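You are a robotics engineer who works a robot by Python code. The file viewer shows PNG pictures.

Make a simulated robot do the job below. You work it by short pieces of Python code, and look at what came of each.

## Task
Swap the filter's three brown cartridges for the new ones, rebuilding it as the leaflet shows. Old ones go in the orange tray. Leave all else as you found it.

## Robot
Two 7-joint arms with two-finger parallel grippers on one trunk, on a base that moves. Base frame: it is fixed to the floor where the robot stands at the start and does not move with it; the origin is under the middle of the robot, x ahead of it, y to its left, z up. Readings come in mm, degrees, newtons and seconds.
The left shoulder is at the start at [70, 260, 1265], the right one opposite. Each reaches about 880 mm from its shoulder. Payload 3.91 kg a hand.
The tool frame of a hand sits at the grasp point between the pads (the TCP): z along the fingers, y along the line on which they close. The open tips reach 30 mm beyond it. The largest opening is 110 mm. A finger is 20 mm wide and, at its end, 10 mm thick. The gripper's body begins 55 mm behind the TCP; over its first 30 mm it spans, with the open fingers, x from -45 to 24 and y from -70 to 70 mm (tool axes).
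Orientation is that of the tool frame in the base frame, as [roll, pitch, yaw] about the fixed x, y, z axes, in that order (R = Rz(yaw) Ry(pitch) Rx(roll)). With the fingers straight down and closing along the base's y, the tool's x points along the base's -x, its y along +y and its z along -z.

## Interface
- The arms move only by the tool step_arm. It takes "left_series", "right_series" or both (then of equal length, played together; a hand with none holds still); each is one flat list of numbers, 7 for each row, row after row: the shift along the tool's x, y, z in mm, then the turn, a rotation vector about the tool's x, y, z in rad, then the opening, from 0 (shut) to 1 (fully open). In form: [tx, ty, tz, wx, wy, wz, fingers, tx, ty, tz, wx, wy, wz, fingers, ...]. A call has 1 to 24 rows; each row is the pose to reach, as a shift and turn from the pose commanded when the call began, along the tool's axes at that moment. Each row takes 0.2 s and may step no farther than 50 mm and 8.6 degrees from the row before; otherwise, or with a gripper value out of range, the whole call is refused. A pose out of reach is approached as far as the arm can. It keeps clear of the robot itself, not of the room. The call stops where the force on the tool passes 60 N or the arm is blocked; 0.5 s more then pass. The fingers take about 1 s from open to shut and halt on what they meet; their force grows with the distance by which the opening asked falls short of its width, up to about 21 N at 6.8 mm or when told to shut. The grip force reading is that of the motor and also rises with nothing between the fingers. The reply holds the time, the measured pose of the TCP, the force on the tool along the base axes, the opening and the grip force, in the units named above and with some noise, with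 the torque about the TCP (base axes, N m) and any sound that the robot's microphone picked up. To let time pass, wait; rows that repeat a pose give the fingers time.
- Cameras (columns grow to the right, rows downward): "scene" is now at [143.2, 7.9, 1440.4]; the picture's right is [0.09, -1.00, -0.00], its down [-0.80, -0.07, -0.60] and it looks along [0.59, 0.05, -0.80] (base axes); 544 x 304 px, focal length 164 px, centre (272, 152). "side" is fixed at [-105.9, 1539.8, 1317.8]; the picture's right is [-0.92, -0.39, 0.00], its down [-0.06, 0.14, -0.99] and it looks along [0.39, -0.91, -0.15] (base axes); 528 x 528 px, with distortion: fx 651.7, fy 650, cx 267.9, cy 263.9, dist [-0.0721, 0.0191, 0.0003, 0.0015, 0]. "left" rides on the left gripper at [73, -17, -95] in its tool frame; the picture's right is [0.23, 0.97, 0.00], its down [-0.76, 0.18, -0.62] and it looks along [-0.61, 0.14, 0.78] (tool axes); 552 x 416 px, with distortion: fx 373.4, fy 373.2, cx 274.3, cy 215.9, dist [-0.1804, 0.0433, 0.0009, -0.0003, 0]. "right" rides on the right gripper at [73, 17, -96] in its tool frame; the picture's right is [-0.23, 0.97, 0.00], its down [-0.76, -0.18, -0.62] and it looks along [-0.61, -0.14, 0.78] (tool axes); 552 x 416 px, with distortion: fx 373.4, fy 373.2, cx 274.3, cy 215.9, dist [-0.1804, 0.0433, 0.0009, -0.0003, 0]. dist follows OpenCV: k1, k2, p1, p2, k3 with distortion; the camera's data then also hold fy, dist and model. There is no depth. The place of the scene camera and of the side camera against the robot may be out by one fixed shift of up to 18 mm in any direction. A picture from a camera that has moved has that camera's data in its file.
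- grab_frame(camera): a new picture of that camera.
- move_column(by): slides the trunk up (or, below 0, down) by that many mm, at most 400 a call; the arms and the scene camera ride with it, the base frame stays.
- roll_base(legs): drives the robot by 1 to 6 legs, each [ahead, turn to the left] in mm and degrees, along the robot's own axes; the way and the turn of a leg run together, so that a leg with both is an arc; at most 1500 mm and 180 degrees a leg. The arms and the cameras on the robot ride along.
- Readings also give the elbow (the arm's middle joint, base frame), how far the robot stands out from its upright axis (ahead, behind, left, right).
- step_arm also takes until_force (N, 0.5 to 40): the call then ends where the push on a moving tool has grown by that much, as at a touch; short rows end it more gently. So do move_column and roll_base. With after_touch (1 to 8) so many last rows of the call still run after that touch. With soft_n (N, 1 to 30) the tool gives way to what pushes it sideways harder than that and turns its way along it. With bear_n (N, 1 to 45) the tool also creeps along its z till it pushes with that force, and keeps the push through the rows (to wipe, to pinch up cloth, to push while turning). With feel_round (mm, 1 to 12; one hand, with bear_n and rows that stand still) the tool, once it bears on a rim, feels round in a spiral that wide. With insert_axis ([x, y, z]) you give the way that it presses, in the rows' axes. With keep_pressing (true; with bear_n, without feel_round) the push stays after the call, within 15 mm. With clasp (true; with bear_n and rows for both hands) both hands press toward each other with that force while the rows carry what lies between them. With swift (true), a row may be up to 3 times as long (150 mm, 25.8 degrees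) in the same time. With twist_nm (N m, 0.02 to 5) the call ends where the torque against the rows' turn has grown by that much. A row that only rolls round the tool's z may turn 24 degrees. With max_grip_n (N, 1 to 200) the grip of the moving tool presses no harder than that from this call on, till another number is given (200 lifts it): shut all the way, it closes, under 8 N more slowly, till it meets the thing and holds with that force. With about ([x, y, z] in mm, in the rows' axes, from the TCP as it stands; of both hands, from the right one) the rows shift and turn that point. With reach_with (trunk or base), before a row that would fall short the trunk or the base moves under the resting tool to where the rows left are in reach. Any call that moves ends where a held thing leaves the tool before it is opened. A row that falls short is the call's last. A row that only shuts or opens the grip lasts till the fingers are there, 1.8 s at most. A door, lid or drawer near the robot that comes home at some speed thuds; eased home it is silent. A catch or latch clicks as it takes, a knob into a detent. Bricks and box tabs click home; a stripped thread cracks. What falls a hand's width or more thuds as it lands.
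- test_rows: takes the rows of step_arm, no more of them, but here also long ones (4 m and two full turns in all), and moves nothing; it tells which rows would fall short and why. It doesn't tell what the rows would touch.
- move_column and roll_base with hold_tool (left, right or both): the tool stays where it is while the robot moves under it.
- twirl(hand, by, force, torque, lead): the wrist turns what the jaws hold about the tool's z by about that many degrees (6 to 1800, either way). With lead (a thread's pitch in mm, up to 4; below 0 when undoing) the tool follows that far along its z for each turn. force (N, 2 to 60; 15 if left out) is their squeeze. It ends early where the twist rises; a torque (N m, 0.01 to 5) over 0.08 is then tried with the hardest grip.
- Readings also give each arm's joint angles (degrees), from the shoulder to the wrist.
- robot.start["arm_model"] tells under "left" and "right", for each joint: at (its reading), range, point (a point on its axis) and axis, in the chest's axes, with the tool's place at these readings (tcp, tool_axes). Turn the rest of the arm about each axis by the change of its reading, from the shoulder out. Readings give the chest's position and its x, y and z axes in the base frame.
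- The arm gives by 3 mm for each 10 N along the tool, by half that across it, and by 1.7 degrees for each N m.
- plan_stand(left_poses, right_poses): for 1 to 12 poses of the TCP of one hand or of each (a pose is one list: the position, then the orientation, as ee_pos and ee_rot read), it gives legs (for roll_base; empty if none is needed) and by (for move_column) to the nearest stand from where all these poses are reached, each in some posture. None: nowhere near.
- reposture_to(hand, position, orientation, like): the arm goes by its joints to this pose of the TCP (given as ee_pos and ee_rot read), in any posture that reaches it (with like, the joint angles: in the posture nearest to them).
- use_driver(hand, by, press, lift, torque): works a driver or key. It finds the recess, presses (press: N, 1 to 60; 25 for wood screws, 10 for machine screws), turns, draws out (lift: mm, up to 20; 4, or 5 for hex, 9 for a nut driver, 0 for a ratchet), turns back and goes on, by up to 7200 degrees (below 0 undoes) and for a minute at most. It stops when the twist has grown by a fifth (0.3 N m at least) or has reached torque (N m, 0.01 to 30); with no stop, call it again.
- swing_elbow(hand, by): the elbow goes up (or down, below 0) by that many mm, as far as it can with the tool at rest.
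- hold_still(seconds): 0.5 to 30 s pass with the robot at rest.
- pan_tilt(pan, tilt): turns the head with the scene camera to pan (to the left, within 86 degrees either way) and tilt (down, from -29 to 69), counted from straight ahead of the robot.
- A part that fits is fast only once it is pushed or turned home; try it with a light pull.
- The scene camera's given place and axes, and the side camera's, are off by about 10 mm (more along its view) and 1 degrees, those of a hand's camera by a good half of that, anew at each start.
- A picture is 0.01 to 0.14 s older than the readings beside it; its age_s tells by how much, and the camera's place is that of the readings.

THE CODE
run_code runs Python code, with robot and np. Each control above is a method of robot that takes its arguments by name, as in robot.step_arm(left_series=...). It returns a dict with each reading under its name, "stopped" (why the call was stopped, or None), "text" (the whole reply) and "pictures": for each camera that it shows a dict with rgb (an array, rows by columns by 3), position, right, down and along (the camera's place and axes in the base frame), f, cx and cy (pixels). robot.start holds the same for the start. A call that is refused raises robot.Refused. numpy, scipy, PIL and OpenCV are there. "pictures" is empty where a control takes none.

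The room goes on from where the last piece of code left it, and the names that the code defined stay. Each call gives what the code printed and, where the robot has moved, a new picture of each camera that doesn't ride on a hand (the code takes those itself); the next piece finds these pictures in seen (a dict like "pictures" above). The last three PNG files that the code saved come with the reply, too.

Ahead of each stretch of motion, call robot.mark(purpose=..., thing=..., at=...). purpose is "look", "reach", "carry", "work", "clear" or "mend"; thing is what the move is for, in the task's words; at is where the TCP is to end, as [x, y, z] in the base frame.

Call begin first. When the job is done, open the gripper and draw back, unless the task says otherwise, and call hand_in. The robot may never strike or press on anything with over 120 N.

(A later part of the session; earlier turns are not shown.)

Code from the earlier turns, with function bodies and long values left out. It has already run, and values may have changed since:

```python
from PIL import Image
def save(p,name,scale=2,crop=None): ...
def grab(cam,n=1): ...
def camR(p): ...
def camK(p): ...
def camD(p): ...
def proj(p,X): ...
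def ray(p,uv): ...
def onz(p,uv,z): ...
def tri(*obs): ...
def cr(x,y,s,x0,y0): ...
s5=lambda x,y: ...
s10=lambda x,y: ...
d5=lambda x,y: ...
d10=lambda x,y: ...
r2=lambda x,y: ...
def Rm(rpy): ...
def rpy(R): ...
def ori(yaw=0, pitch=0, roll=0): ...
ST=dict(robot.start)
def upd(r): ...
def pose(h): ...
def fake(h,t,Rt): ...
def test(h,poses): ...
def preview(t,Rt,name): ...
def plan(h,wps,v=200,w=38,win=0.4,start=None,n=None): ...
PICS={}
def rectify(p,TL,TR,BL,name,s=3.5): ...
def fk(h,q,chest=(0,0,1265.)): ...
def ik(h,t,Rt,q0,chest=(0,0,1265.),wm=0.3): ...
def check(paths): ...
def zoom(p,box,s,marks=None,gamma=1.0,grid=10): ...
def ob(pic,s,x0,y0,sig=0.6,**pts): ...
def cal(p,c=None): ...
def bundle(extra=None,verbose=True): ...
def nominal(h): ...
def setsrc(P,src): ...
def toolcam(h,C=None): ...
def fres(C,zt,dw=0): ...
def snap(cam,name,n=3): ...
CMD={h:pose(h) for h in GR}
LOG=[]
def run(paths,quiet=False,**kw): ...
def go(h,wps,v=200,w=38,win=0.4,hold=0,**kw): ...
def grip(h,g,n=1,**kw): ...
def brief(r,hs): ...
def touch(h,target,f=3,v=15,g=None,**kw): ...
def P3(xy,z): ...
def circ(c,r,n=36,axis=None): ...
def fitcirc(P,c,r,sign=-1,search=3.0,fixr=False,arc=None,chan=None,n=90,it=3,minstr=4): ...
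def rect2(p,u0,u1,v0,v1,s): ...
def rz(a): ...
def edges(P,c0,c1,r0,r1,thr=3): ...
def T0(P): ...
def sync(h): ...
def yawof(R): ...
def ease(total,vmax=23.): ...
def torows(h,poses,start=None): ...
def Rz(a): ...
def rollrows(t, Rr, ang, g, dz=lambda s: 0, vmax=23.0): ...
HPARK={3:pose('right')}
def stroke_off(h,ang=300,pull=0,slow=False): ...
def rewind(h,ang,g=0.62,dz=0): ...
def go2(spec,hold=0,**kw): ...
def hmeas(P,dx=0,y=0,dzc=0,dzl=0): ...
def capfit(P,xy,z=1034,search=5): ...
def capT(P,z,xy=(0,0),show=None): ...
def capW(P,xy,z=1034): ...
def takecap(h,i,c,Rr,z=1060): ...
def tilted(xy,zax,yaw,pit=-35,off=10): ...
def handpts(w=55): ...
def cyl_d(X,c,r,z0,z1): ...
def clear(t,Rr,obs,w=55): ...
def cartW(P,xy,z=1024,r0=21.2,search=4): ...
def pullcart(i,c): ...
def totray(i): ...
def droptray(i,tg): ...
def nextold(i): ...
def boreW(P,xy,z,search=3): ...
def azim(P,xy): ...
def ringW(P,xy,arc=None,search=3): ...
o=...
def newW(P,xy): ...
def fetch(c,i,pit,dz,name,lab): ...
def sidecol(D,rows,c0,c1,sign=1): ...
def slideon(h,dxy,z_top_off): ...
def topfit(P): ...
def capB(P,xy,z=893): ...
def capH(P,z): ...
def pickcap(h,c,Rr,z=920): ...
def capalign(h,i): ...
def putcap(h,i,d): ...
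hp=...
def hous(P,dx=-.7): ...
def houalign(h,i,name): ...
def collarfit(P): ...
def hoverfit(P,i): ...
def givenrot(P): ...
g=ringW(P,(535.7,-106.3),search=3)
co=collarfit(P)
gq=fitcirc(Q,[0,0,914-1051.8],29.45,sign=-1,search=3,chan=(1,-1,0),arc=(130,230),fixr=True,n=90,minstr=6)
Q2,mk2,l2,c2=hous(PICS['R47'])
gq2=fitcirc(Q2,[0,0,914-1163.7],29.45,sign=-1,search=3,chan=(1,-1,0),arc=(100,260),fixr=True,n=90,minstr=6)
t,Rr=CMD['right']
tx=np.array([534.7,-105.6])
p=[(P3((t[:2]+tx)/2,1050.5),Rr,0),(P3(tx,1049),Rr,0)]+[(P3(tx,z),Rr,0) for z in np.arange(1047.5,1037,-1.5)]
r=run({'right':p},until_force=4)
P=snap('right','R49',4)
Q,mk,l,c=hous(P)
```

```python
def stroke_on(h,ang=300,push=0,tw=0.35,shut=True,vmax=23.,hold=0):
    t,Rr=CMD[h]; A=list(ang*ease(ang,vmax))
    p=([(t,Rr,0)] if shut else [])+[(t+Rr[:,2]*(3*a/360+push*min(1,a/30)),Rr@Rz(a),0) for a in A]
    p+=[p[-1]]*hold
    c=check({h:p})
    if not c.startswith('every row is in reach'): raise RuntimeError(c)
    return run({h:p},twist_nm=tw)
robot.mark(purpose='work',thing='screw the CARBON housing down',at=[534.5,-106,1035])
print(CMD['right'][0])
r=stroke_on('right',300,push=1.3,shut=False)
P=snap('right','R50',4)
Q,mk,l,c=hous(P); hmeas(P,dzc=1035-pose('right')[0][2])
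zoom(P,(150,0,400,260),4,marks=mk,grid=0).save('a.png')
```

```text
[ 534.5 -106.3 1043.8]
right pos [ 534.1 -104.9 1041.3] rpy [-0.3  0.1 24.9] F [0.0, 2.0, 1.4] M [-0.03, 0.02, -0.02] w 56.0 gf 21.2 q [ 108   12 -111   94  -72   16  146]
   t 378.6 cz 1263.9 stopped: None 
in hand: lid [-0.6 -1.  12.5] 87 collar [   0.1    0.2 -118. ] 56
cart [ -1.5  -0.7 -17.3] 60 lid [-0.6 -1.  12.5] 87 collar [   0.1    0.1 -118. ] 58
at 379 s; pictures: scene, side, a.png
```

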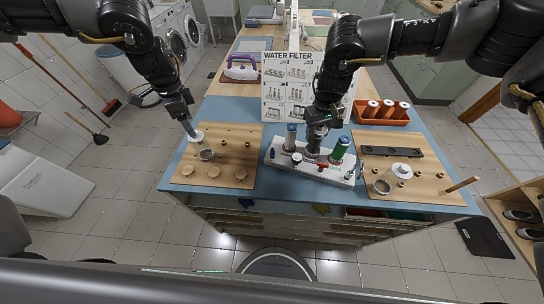

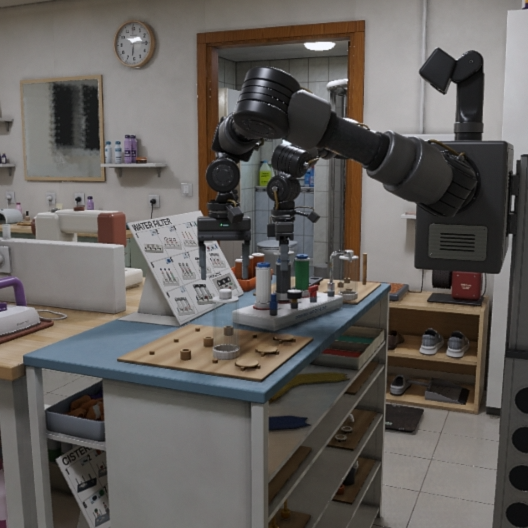

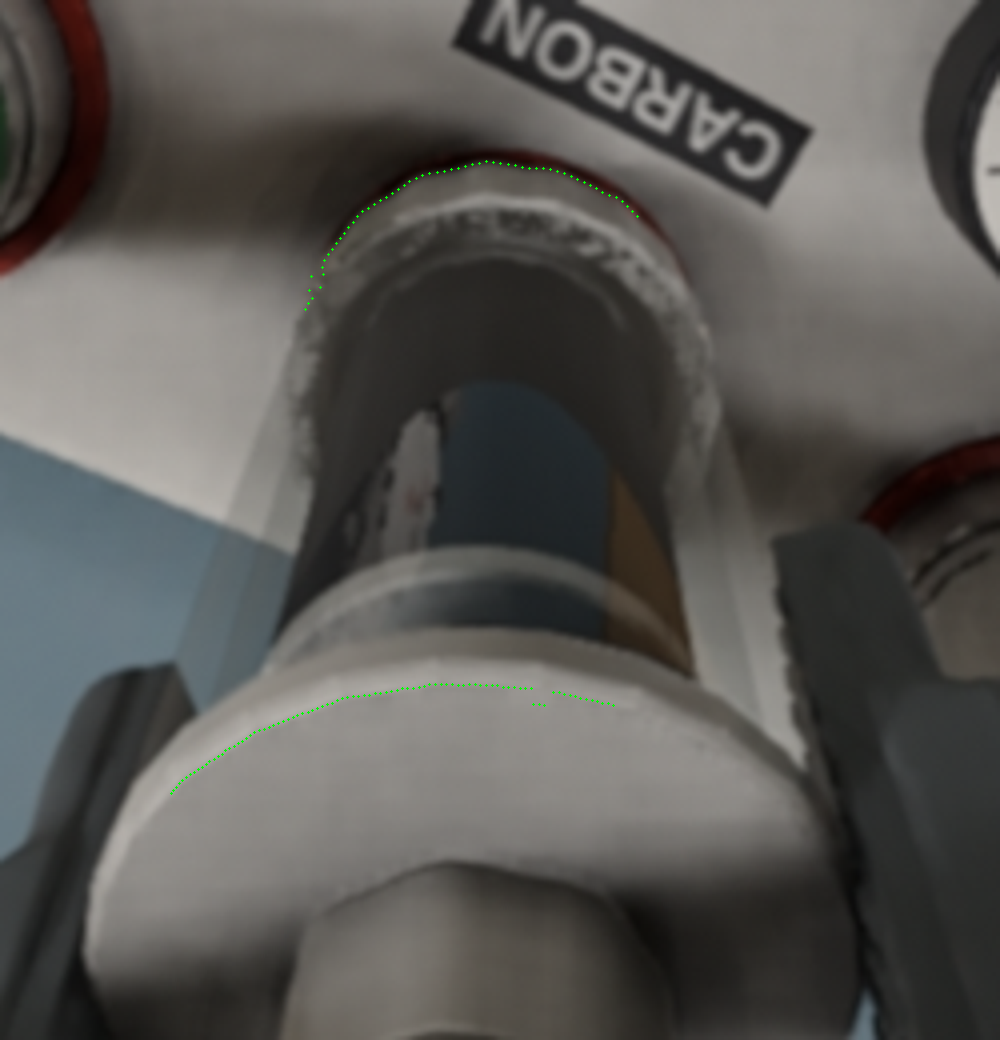

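```python
for k in range(2):
    r=rewind('right',300,dz=0.8 if k==0 else 0)
    r=stroke_on('right',300,push=0.6 if k==0 else 0)
    P=snap('right','R5%d'%(k+1),3); hmeas(P,dzc=1035-pose('right')[0][2],dzl=0)
    if r['stopped']: break
Q,mk=hmeas(P)
zoom(P,(150,0,400,260),4,marks=mk,grid=0).save('a.png')
```

```text
right pos [ 534.3 -105.4 1042.1] rpy [  0.3   0.  -34.9] F [-0.1, 0.4, -0.3] M [0.01, 0.01, -0.01] w 68.1 gf 0.0 q [ 118    7 -129   98  -52   23 -147]
   t 382.4 cz 1264.9 stopped: None 
right pos [ 535.1 -103.5 1038. ] rpy [ 0.1  0.1 24.9] F [-0.2, 3.0, 0.5] M [0.02, 0.25, 0.0] w 55.6 gf 20.6 q [ 107   12 -112   94  -71   16  146]
   t 386.2 cz 1266.3 stopped: None 
cart [ -2.2  -0.7 -14. ] 60 lid [-0.9 -0.9 12.5] 85 collar [  -0.3   -0.9 -118. ] 58
right pos [ 534.8 -106.5 1038.7] rpy [ -0.   -0.3 -34.6] F [0.1, 0.8, 1.8] M [0.01, 0.04, -0.03] w 68.4 gf 0.1 q [ 117    7 -129   97  -52   22 -147]
   t 390.3 cz 1264.2 stopped: None 
right pos [ 535.8 -104.9 1035. ] rpy [ 0.   0.1 24.7] F [-1.8, 3.2, 0.4] M [0.05, 0.05, 0.03] w 55.8 gf 20.9 q [ 107   12 -112   94  -70   16  147]
   t 394.5 cz 1266.0 stopped: None 
cart [ -1.6  -0.8 -11. ] 60 lid [ 0.1 -1.2 12.5] 88 collar [   0.5   -0.9 -118. ] 59
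cart [ -1.6  -0.8 -11. ] 60 lid [ 0.1 -1.2 12.5] 88 collar [   0.5   -0.9 -118. ] 59
at 394 s; pictures: scene, side, a.png
```

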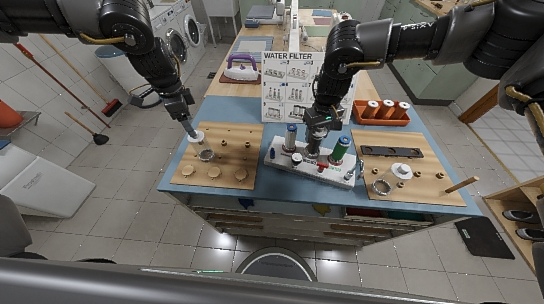

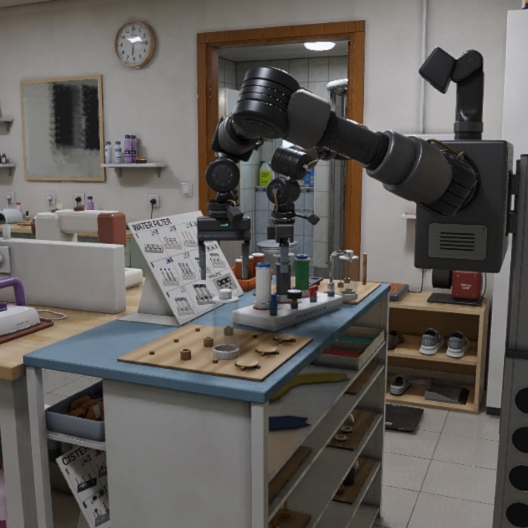

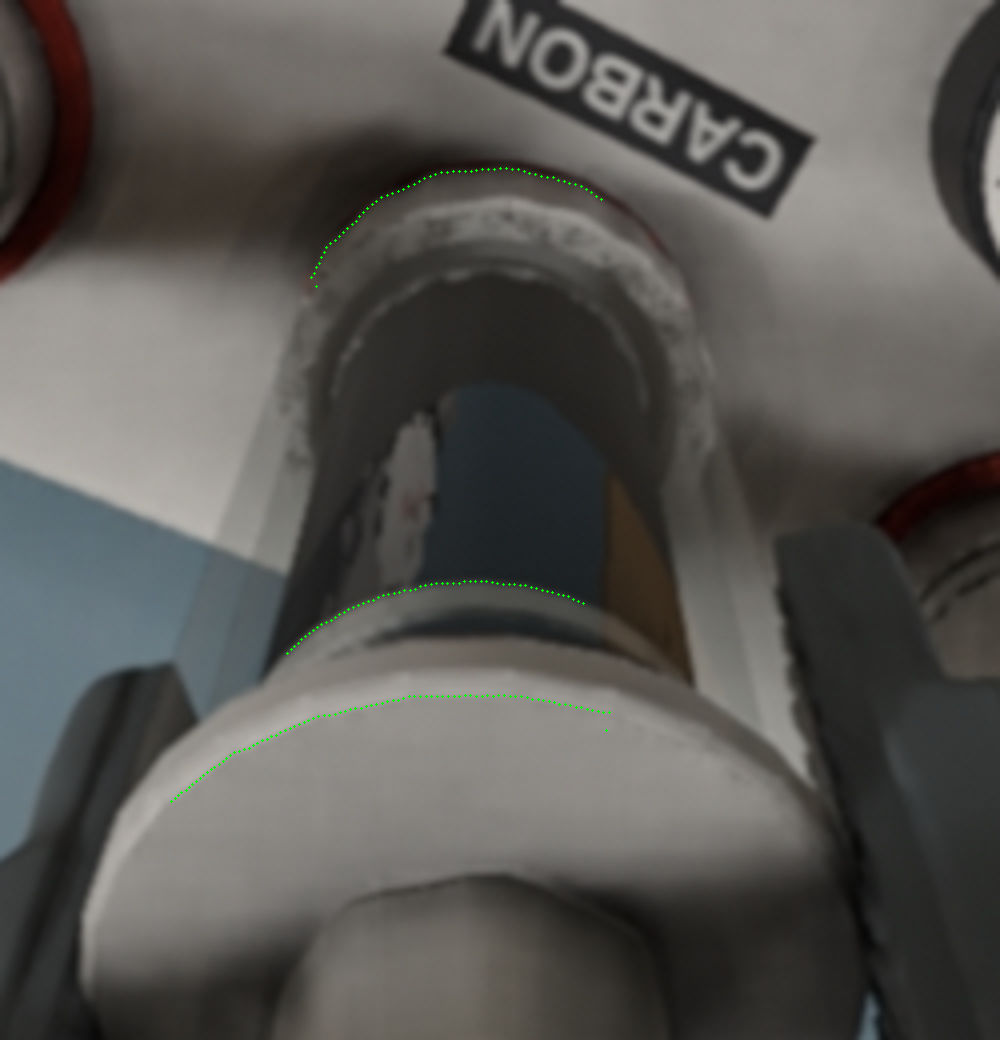

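```python
r=rewind('right',240)
r=stroke_on('right',240,tw=0.45,vmax=12.)
print(r['text'])
P=snap('right','R53',3); Q,mk=hmeas(P)
zoom(P,(150,0,400,260),4,marks=mk,grid=0).save('a.png')
```

```text
right pos [ 534.1 -105.7 1035.1] rpy [  0.3   0.  -95. ] F [-0.3, -0.5, -0.1] M [0.01, 0.02, 0.02] w 67.8 gf 0.1 q [ 116    8 -128   97  -54   21  -87]
   t 397.9 cz 1265.3 stopped: None 
right pos [ 534.  -105.2 1032.9] rpy [-0.1  0.2 70.4] F [-1.2, -0.3, 0.5] M [-0.21, -0.24, -0.67] w 56.0 gf 21.1 q [ 108   12 -113   94  -70   16  102]
   t 402.8 cz 1264.6 stopped: stopped in row 20 (right hand): the torque grew by the amount asked; the commanded pose is now the measured one ['stopped in row 20 (right hand): the torque grew by the amount asked; the commanded pose is now the measured one']
t: 402.8
left_ee_pos: [507.3, 319.7, 1088.5]
left_ee_rot: [-179.8, 0.1, 119.9]
left_wrist_force: [0.1, -0.2, -0.6]
left_moment: [0.01, 0.04, -0.01]
left_grip_width: 76.9
left_grasp_force: 0.1
left_joint angles: [121.1, 40.2, -122.0, 107.7, -72.4, 19.0, 93.7]
left_elbow: [342.8, 484.6, 1407.4]
right_ee_pos: [534.0, -105.2, 1032.9]
right_ee_rot: [-179.9, -0.2, -109.6]
right_wrist_force: [-1.2, -0.3, 0.5]
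right_moment: [-0.21, -0.24, -0.67]
right_grip_width: 56.0
right_grasp_force: 21.1
right_joint angles: [107.9, 11.8, -113.1, 94.5, -69.6, 16.1, 101.6]
right_elbow: [431.0, -308.1, 1366.8]
right joints allow a turn about the tool's z of: [70.0, -280.0]
trunk travel left (down, up): [-775.0, 165.0]
robot x, y, heading: [-3.5, -0.6, 0.0]
stands out: [595.0, 284.0, 565.0, 379.0]
chest position: [-0.8, 0.8, 1264.6]
chest axes: [[1.0, -0.0003, 0.0002], [0.0003, 1.0, -0.0001], [-0.0002, 0.0001, 1.0]]
head pan, tilt: [4.9, 53.4]
stopped in row 20 (right hand): the torque grew by the amount asked; the commanded pose is now the measured one
cart [ -0.4  -1.  -11. ] 60 lid [-0.5  2.3 12.5] 27 collar [   2.    -0.4 -118. ] 58
at 403 s; pictures: scene, side, a.png
```

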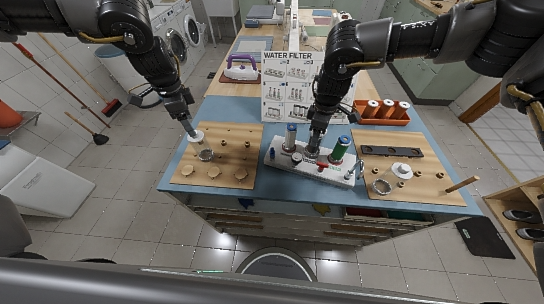

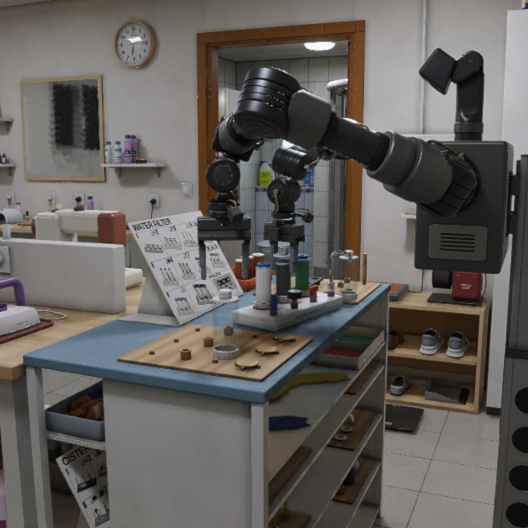

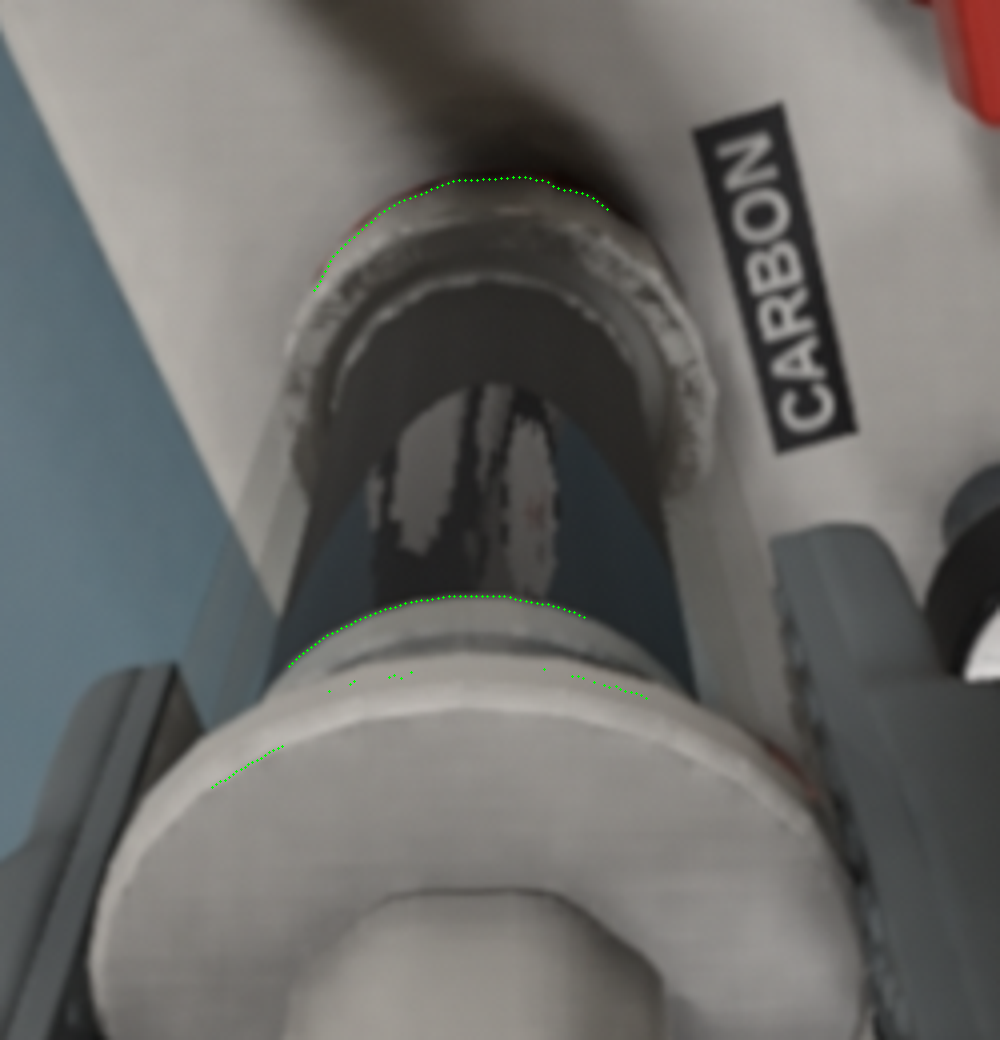

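```python
Q,mk=hmeas(P,dx=1.8,y=-0.5)
S=snap('scene','S53',3)
a=zoom(PICS['S47'],(255,115,375,195),8,grid=0); b=zoom(S,(255,115,375,195),8,grid=0)
im=Image.new('RGB',(a.width,a.height*2)); im.paste(a,(0,0)); im.paste(b,(0,a.height)); im.save('b.png')
zoom(P,(0,0,552,416),2,marks=mk,grid=0).save('a.png')
for L in LOG[-400:]:
    if 'torque grew' in L['text'] or abs(L['right_moment'][2])>0.15 or abs(L['left_moment'][2])>.15: print(L['t'],L['right_moment'],L['left_moment'],L['right_ee_rot'],L['stopped'])
print(PICS['S47']['position'],S['position'])
```

```text
cart [ -0.4  -1.  -11. ] 60 lid [ 1.2 -1.1 12.5] 90 collar [   2.    -0.4 -118. ] 58
22.7 [0.43, 0.28, 0.16] [0.01, -0.03, 0.01] [-179.9, 0.0, 75.3] None
402.8 [-0.21, -0.24, -0.67] [0.01, 0.04, -0.01] [-179.9, -0.2, -109.6] stopped in row 20 (right hand): the torque grew by the amount asked; the commanded pose is now the measured one
[ 143.4    8.  1440.3] [ 142.9    8.1 1439.6]
at 403 s; pictures: b.png, a.png
```

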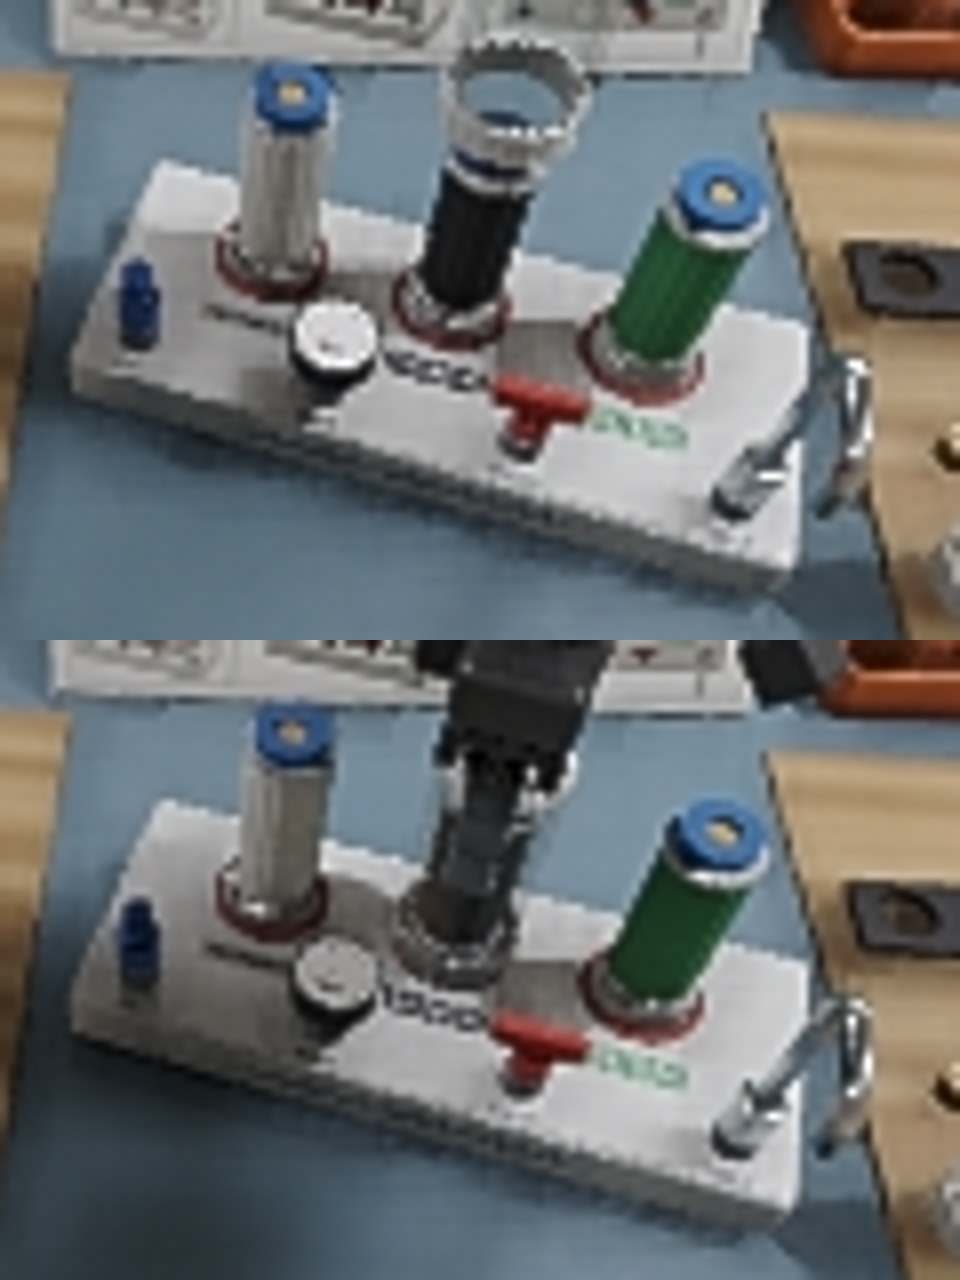

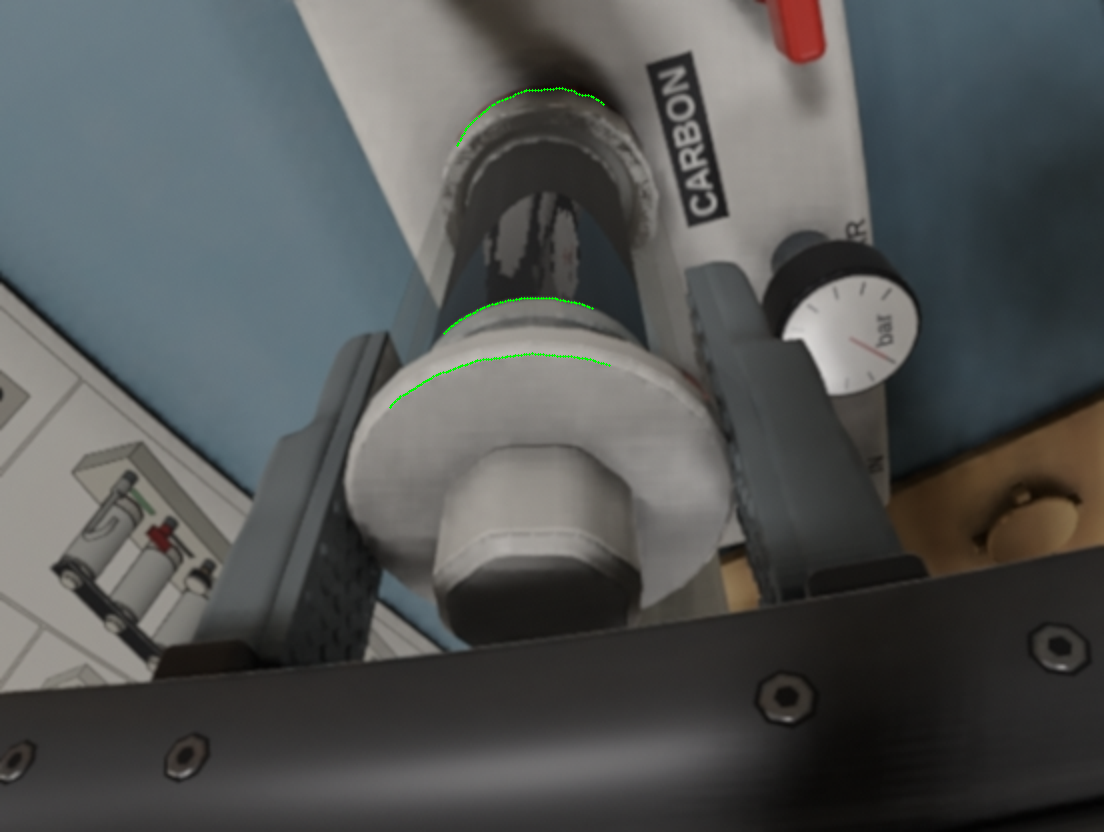

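```python
robot.mark(purpose='clear',thing='CARBON housing',at=[534,-105,1108])
t,Rr=CMD['right']; print(yawof(Rr))
r=grip('right',0.66,2)
sync('right'); t,Rr=CMD['right']
robot.mark(purpose='reach',thing='clear housing for RESIN',at=HPARK[3].tolist() if hasattr(HPARK[3],'tolist') else list(HPARK[3]))
hp=np.array(HPARK[3],float)
wps=[(P3(t[:2],1085),ori(-280),0.66,160),(P3(t[:2]+[-3,-8],1118),ori(-262),0.7),(P3((t[:2]+hp[:2])/2,1122),ori(-180),0.7),(P3(hp[:2]+[4,12],1112),ori(-100),0.7),(P3(hp[:2],1075),ori(-90),0.7,120)]
r=go('right',wps,v=200,w=85,swift=True)
P=snap('right','R54',4)
o=fitcirc(P,P3(hp[:2],1014),28.7,search=4); print(o[:3])
zoom(P,(0,0,552,416),2,marks=[o[3]],grid=0).save('a.png')
```

```text
70.39999999999999
right pos [ 533.  -104.2 1033.8] rpy [ 0.1  0.2 72. ] F [0.9, 0.4, -0.6] M [-0.01, -0.02, 0.0] w 72.6 gf 0.0 q [ 108   12 -113   94  -69   16  100]
   t 403.9 cz 1264.6 stopped: None 
Traceback (most recent call last):
  File "code99", line 6, in <module>
    hp=np.array(HPARK[3],float)
ValueError: setting an array element with a sequence. The requested array has an inhomogeneous shape after 2 dimensions. The detected shape was (2, 3) + inhomogeneous part.
at 404 s; pictures: scene, side
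```

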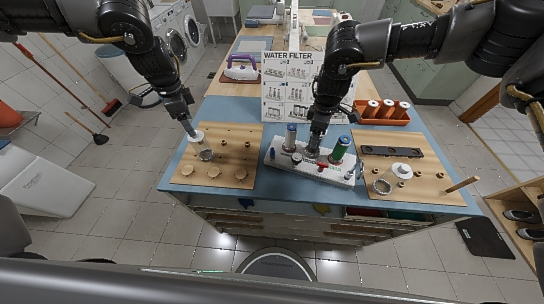

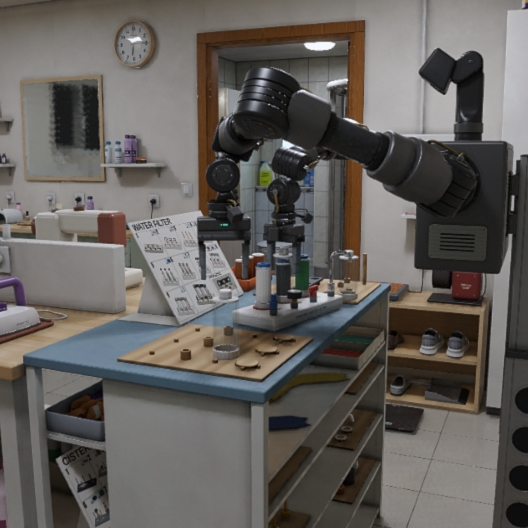

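```python
hp=np.array(HPARK[3][0],float); print(hp)
robot.mark(purpose='reach',thing='clear housing for RESIN',at=[float(x) for x in hp])
t,Rr=CMD['right']
wps=[(P3(t[:2],1085),ori(-280),0.66,160),(P3(t[:2]+[-3,-8],1118),ori(-262),0.7),(P3((t[:2]+hp[:2])/2,1122),ori(-180),0.7),(P3(hp[:2]+[4,12],1112),ori(-100),0.7),(P3(hp[:2],1075),ori(-90),0.7,120)]
r=go('right',wps,v=200,w=85,swift=True)
P=snap('right','R54',4)
o=fitcirc(P,P3(hp[:2],1014),28.7,search=4); print(o[:3])
zoom(P,(0,0,552,416),2,marks=[o[3]],grid=0).save('a.png')
```

```text
[ 419.9 -349.7 1001.5]
right pos [ 421.6 -349.  1074.4] rpy [ -0.1   0.  -90.2] F [0.2, 0.2, -1.0] M [-0.02, 0.0, 0.02] w 76.4 gf 0.1 q [ 130   49 -131  127  -68   14 -108]
   t 407.6 cz 1264.7 stopped: None 
(array([ 417.6, -349.3, 1014. ]), np.float64(28.325544740504252), 73)
at 408 s; pictures: scene, side, a.png
```

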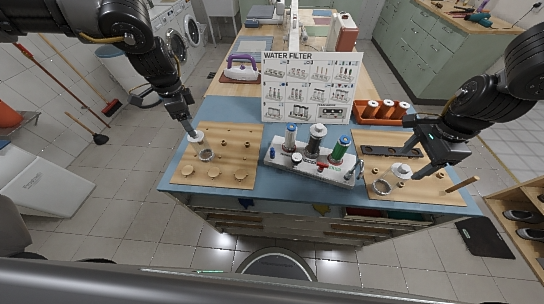

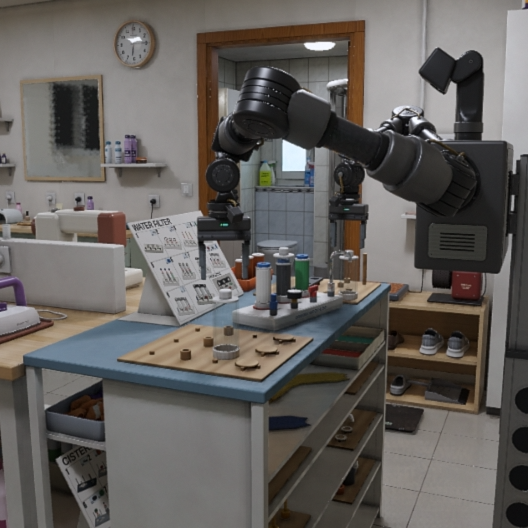

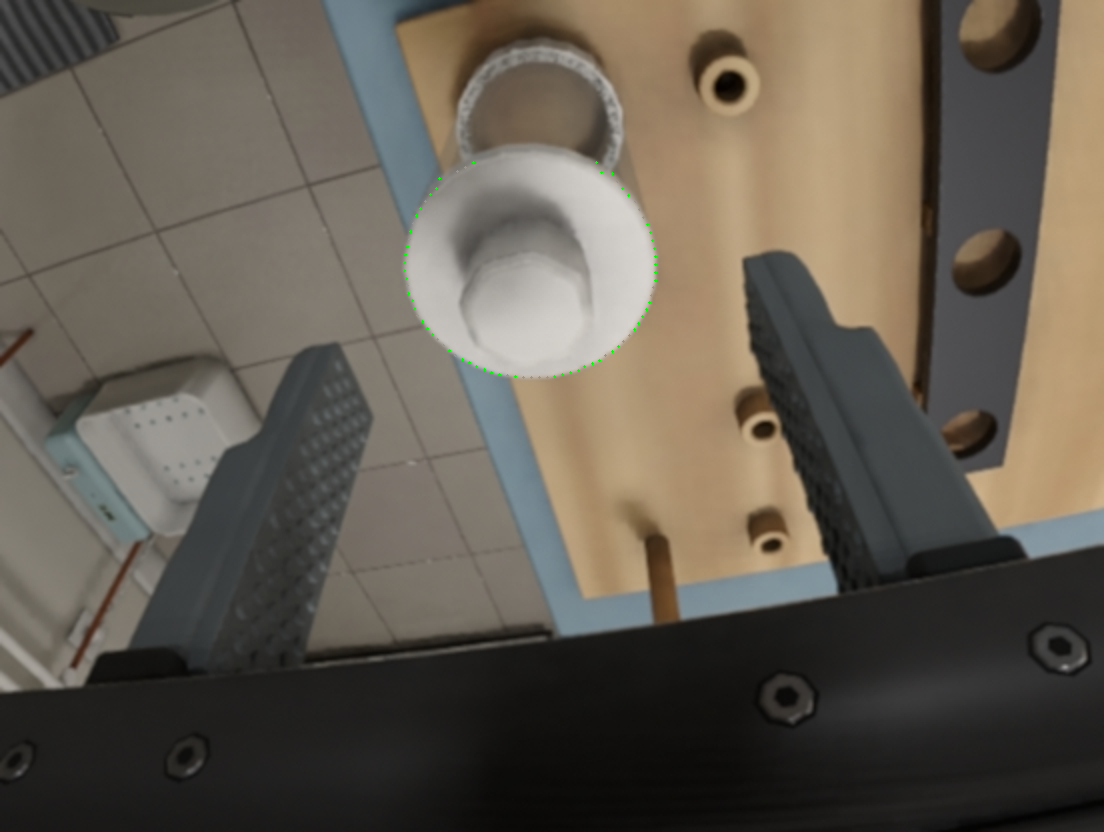

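```python
sync('right')
tg=np.array([418.7,-349.8])
r=go('right',[(P3(tg,1055),ori(-90),0.66,100),(P3(tg,1001.5),ori(-90),0.64,110)])
P=snap('right','R55',3)
Q,mk,l,c=hous(P)
zoom(P,(100,0,450,330),3,marks=mk,grid=0).save('a.png')
```

```text
right pos [ 417.7 -350.3 1001.6] rpy [  0.1   0.1 -89.8] F [0.1, 0.2, 0.0] M [0.0, -0.05, -0.01] w 70.8 gf 0.0 q [ 114   52 -126  126  -68    2 -110]
   t 409.5 cz 1266.6 stopped: None 
in hand: lid [-2.4 -1.5 12.5] 90 collar [  -1.3   -2.1 -118. ] 51
at 410 s; pictures: scene, side, a.png
```

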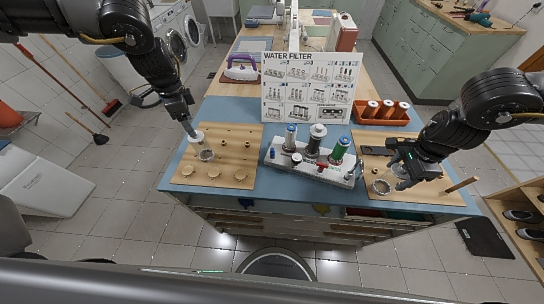

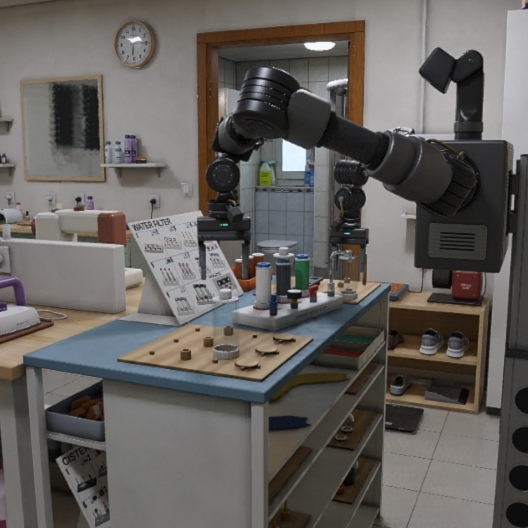

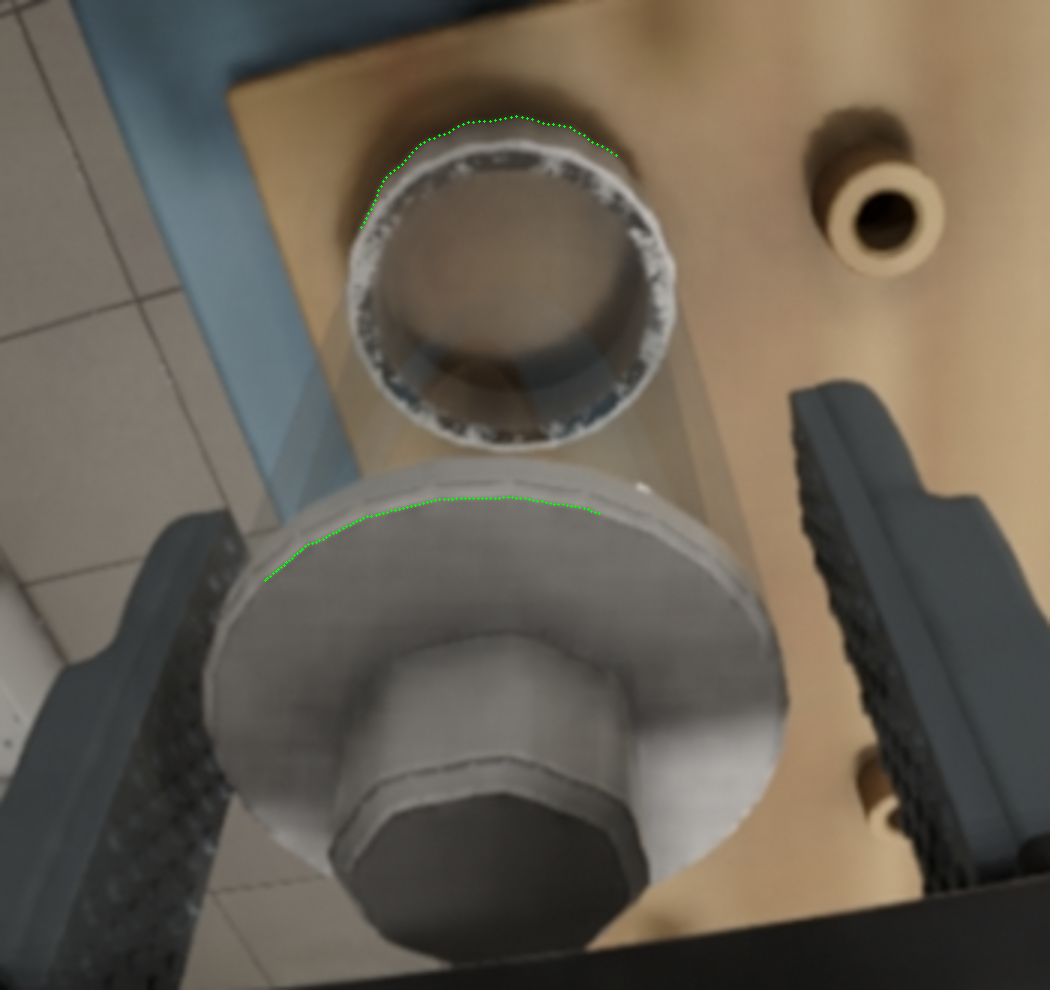

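```python
t,Rr=CMD['right']; t2=t+[-0.8,1.4,0]
r=run({'right':[(t2,Rr,0.6),(t2,Rr,0)]})
robot.mark(purpose='carry',thing='clear housing onto the RESIN seat',at=[512.2,-195.2,1044])
if 54.5<ST['right_grip_width']<57.5:
    t,Rr=CMD['right']
    wps=[(P3(t[:2],1030),None,0,110),(P3(t[:2]+[2,0],1150),ori(-80),0),(P3(t[:2]+[22,28],1192),ori(-70),0),(P3([506,-208],1190),ori(-47),0),(P3([512.2,-195.2],1164),ori(-45),0,100)]
    r=go('right',wps,v=190)
    P=snap('right','R56',4)
    g,cp,co=hoverfit(P,3); hous(P)
    zoom(P,(100,0,450,330),3,marks=[g[3],co[3],cp[3]],grid=0).save('a.png')
```

```text
right pos [ 417.3 -350.1 1002. ] rpy [  0.1   0.1 -89.8] F [0.3, -0.3, -0.7] M [0.0, -0.03, -0.03] w 56.0 gf 20.7 q [ 114   52 -126  126  -68    2 -110]
   t 410.6 cz 1266.6 stopped: None 
right pos [ 512.1 -194.8 1163.4] rpy [ -0.1  -0.1 -45.2] F [-0.2, -0.1, -1.3] M [-0.01, 0.03, 0.04] w 56.0 gf 21.4 q [ 130   22 -122  105  -67   31 -146]
   t 413.7 cz 1263.1 stopped: None 
ring [ 511.8 -194.8  914. ] 98
cap [ 511.6 -192.9 1034. ] 76
collar top [ 511.7 -196.2 1062.9] 29.64 111
in hand: lid [-1.6 -0.6 12.5] 90 collar [  -0.7   -1.  -118. ] 48
at 414 s; pictures: scene, side, a.png
```

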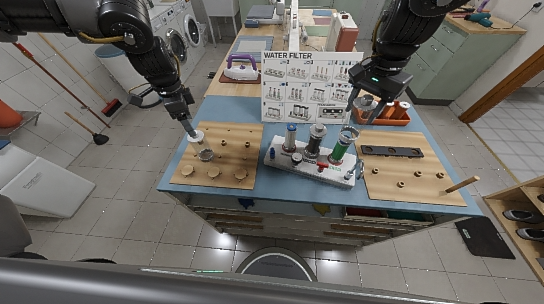

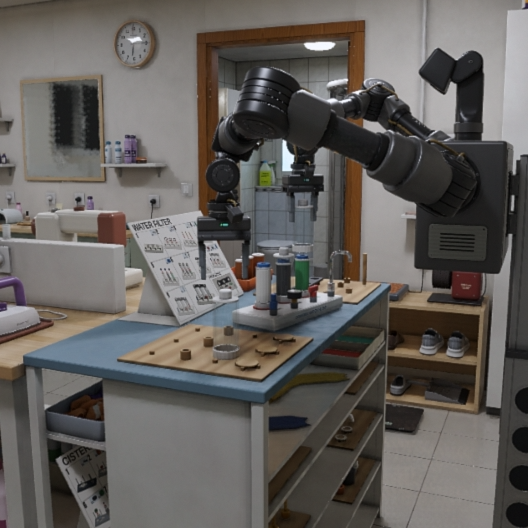

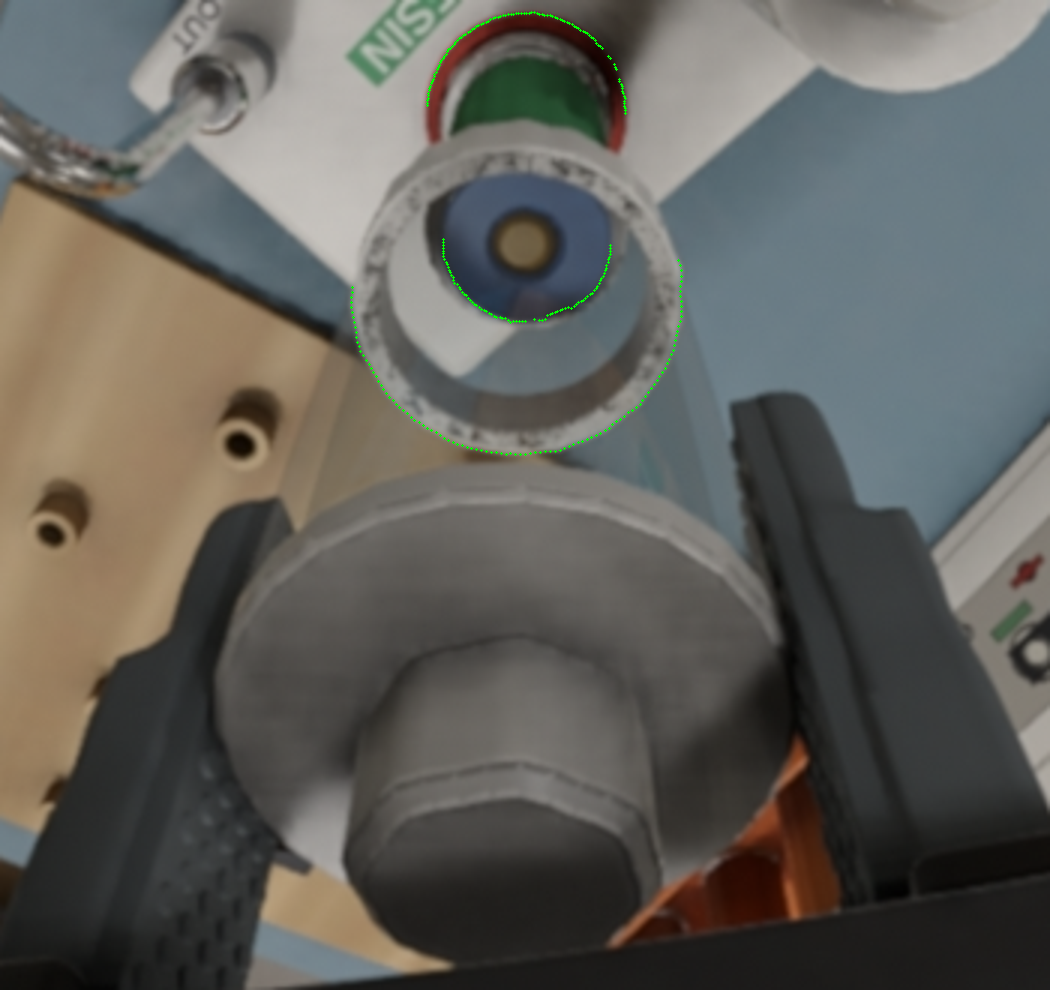

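```python
sync('right'); t,Rr=CMD['right']; tx=t[:2]+[0.1,1.2]; Rr=ori(-45)
p=[(P3(tx,z),Rr,0) for z in np.linspace(t[2]-3,1132,7)]
r=run({'right':p},until_force=4)
if not r['stopped']:
    t,Rr=CMD['right']
    r=go('right',[([t[0],t[1],1051],None,None)],v=90)
P=snap('right','R57',4)
Q,mk,l,c=hous(P)
z=pose('right')[0][2]
gq=fitcirc(Q,[0,0,914-z],29.45,sign=-1,search=3,chan=(1,-1,0),arc=(130,230),fixr=True,n=90,minstr=6); print('ring in hand frame',gq[0],gq[2])
hmeas(P,dzc=1035-z)
zoom(P,(150,0,400,260),4,marks=mk+[gq[3]],grid=0).save('a.png')
```

```text
right pos [ 512.9 -192.9 1132.6] rpy [ -0.1  -0.1 -45.2] F [-0.5, 0.7, -0.8] M [0.02, -0.01, 0.0] w 56.0 gf 21.5 q [ 126   23 -122  106  -65   27 -145]
   t 415.7 cz 1263.1 stopped: None 
right pos [ 512.5 -192.9 1050.1] rpy [ -0.1  -0.1 -45.2] F [-0.6, -0.1, -1.3] M [0.0, 0.02, -0.01] w 56.0 gf 21.5 q [ 117   23 -124  107  -62   17 -143]
   t 417.5 cz 1263.1 stopped: None 
in hand: lid [-1.6 -0.6 12.5] 90 collar [  -0.8   -1.2 -118. ] 44
ring in hand frame [   0.7   -1.2 -136.1] 82
cart [ -2.5   0.  -26.1] 60 lid [-1.6 -0.6 12.5] 90 collar [  -0.6   -0.8 -118. ] 51
at 417 s; pictures: scene, side, a.png
```

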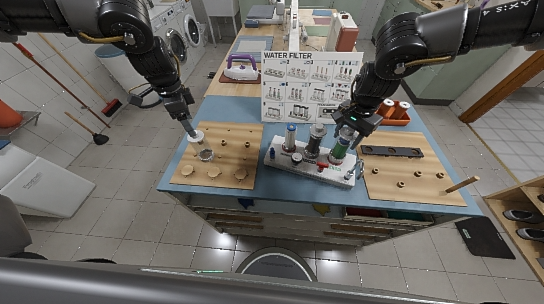

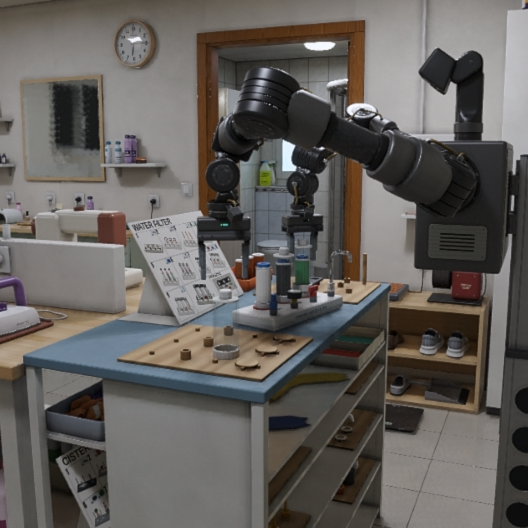

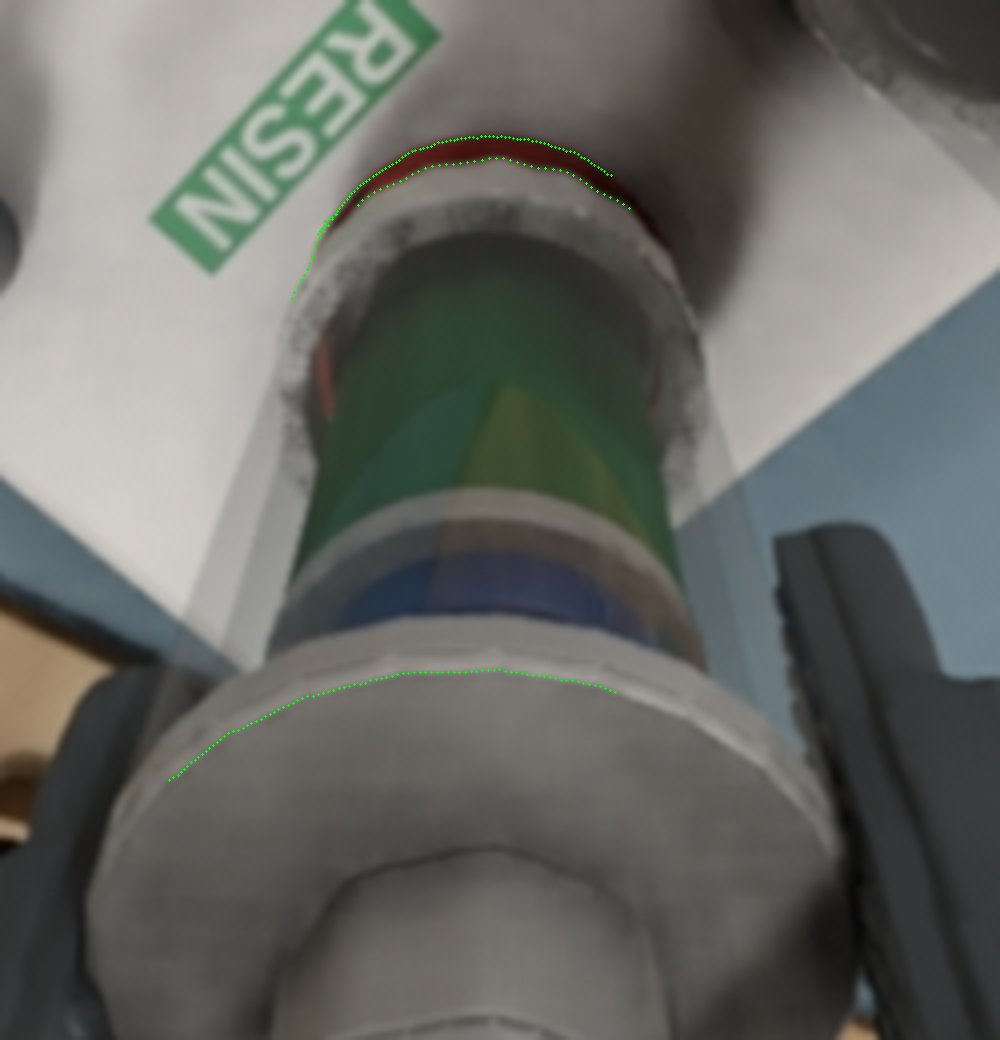

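```python
t,Rr=CMD['right']; tx=t[:2]+[0.45,-0.45]
p=[(P3(tx,z),Rr,0) for z in np.arange(t[2]-1.5,1037,-1.5)]
r=run({'right':p},until_force=4)
z=pose('right')[0][2]
P=snap('right','R58',3); hmeas(P,dzc=1035-z)
if r['stopped'] and 1041<z<1045.5:
    robot.mark(purpose='work',thing='screw the RESIN housing down',at=[512.8,-193.4,1035])
    r=stroke_on('right',285,push=1.3,shut=False)
    P=snap('right','R59',3); z=pose('right')[0][2]; Q,mk=hmeas(P,dzc=1035-z)
    zoom(P,(150,0,400,260),4,marks=mk,grid=0).save('a.png')
```

```text
right pos [ 513.1 -195.4 1046.6] rpy [ -0.1  -0.1 -45.2] F [-0.6, -0.7, -2.8] M [-0.1, 0.01, 0.01] w 56.0 gf 21.1 q [ 116   23 -124  107  -61   16 -144]
   t 419.1 cz 1263.1 stopped: stopped in row 6 (right hand): the force on the tool changed by as much as was asked; the commanded pose now lies on the row's line, as far along as the tool got ["stopped in row 6 (right hand): the force on the tool changed by as much as was asked; the commanded pose now lies on the row's line, as far along as the tool got"]
cart [ -2.2   0.3 -22.6] 60 lid [-1.6 -0.7 12.5] 90 collar [  -1.1   -0.1 -118. ] 52
at 419 s; pictures: scene, side
```

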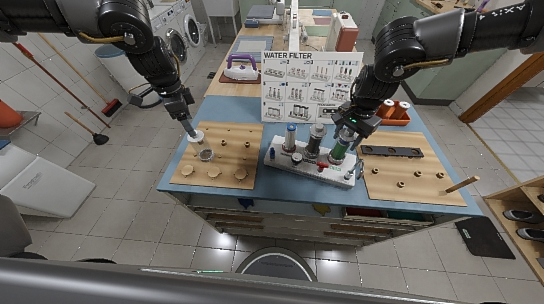

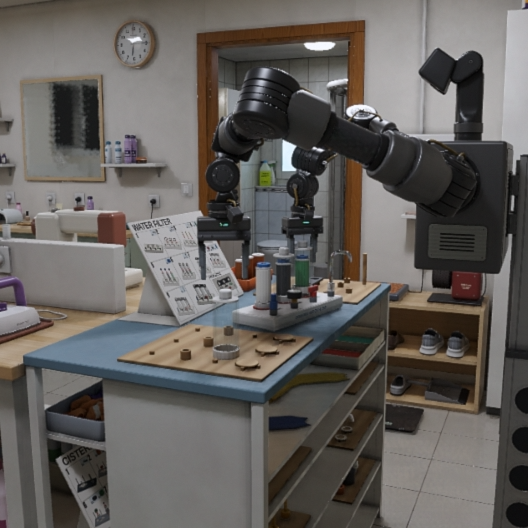

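```python
print(CMD['right'][0]); 
for nm in ['R49','R57','R58']:
    Pq=PICS[nm]; z=Pq['tool'][0][2]; Q=T0(Pq)
    gq=fitcirc(Q,[0,0,914-z],29.45,sign=-1,search=3,chan=(1,-1,0),arc=(140,220),fixr=True,n=90,minstr=6); print(nm,z,'ring',gq[0],gq[2]); hmeas(Pq,dzc=1035-z)
a=zoom(PICS['R49'],(190,10,360,200),4,grid=0); b=zoom(PICS['R58'],(190,10,360,200),4,grid=0)
im=Image.new('RGB',(a.width*2,a.height)); im.paste(a,(0,0)); im.paste(b,(a.width,0)); im.save('b.png')
```

```text
[ 513.2 -195.3 1047.4]
R49 1043.2 ring [   0.3    0.2 -129.2] 90
cart [ -1.7   0.4 -19.2] 60 lid [-0.6 -1.1 12.5] 90 collar [  -0.5    0.4 -118. ] 52
R57 1050.1 ring [   0.8   -1.2 -136.1] 90
cart [ -2.5   0.  -26.1] 60 lid [-1.6 -0.6 12.5] 90 collar [  -0.6   -0.8 -118. ] 51
R58 1046.6 ring [   0.3   -0.7 -132.6] 86
cart [ -2.2   0.3 -22.6] 60 lid [-1.6 -0.7 12.5] 90 collar [  -1.1   -0.1 -118. ] 52
at 419 s; pictures: b.png
```

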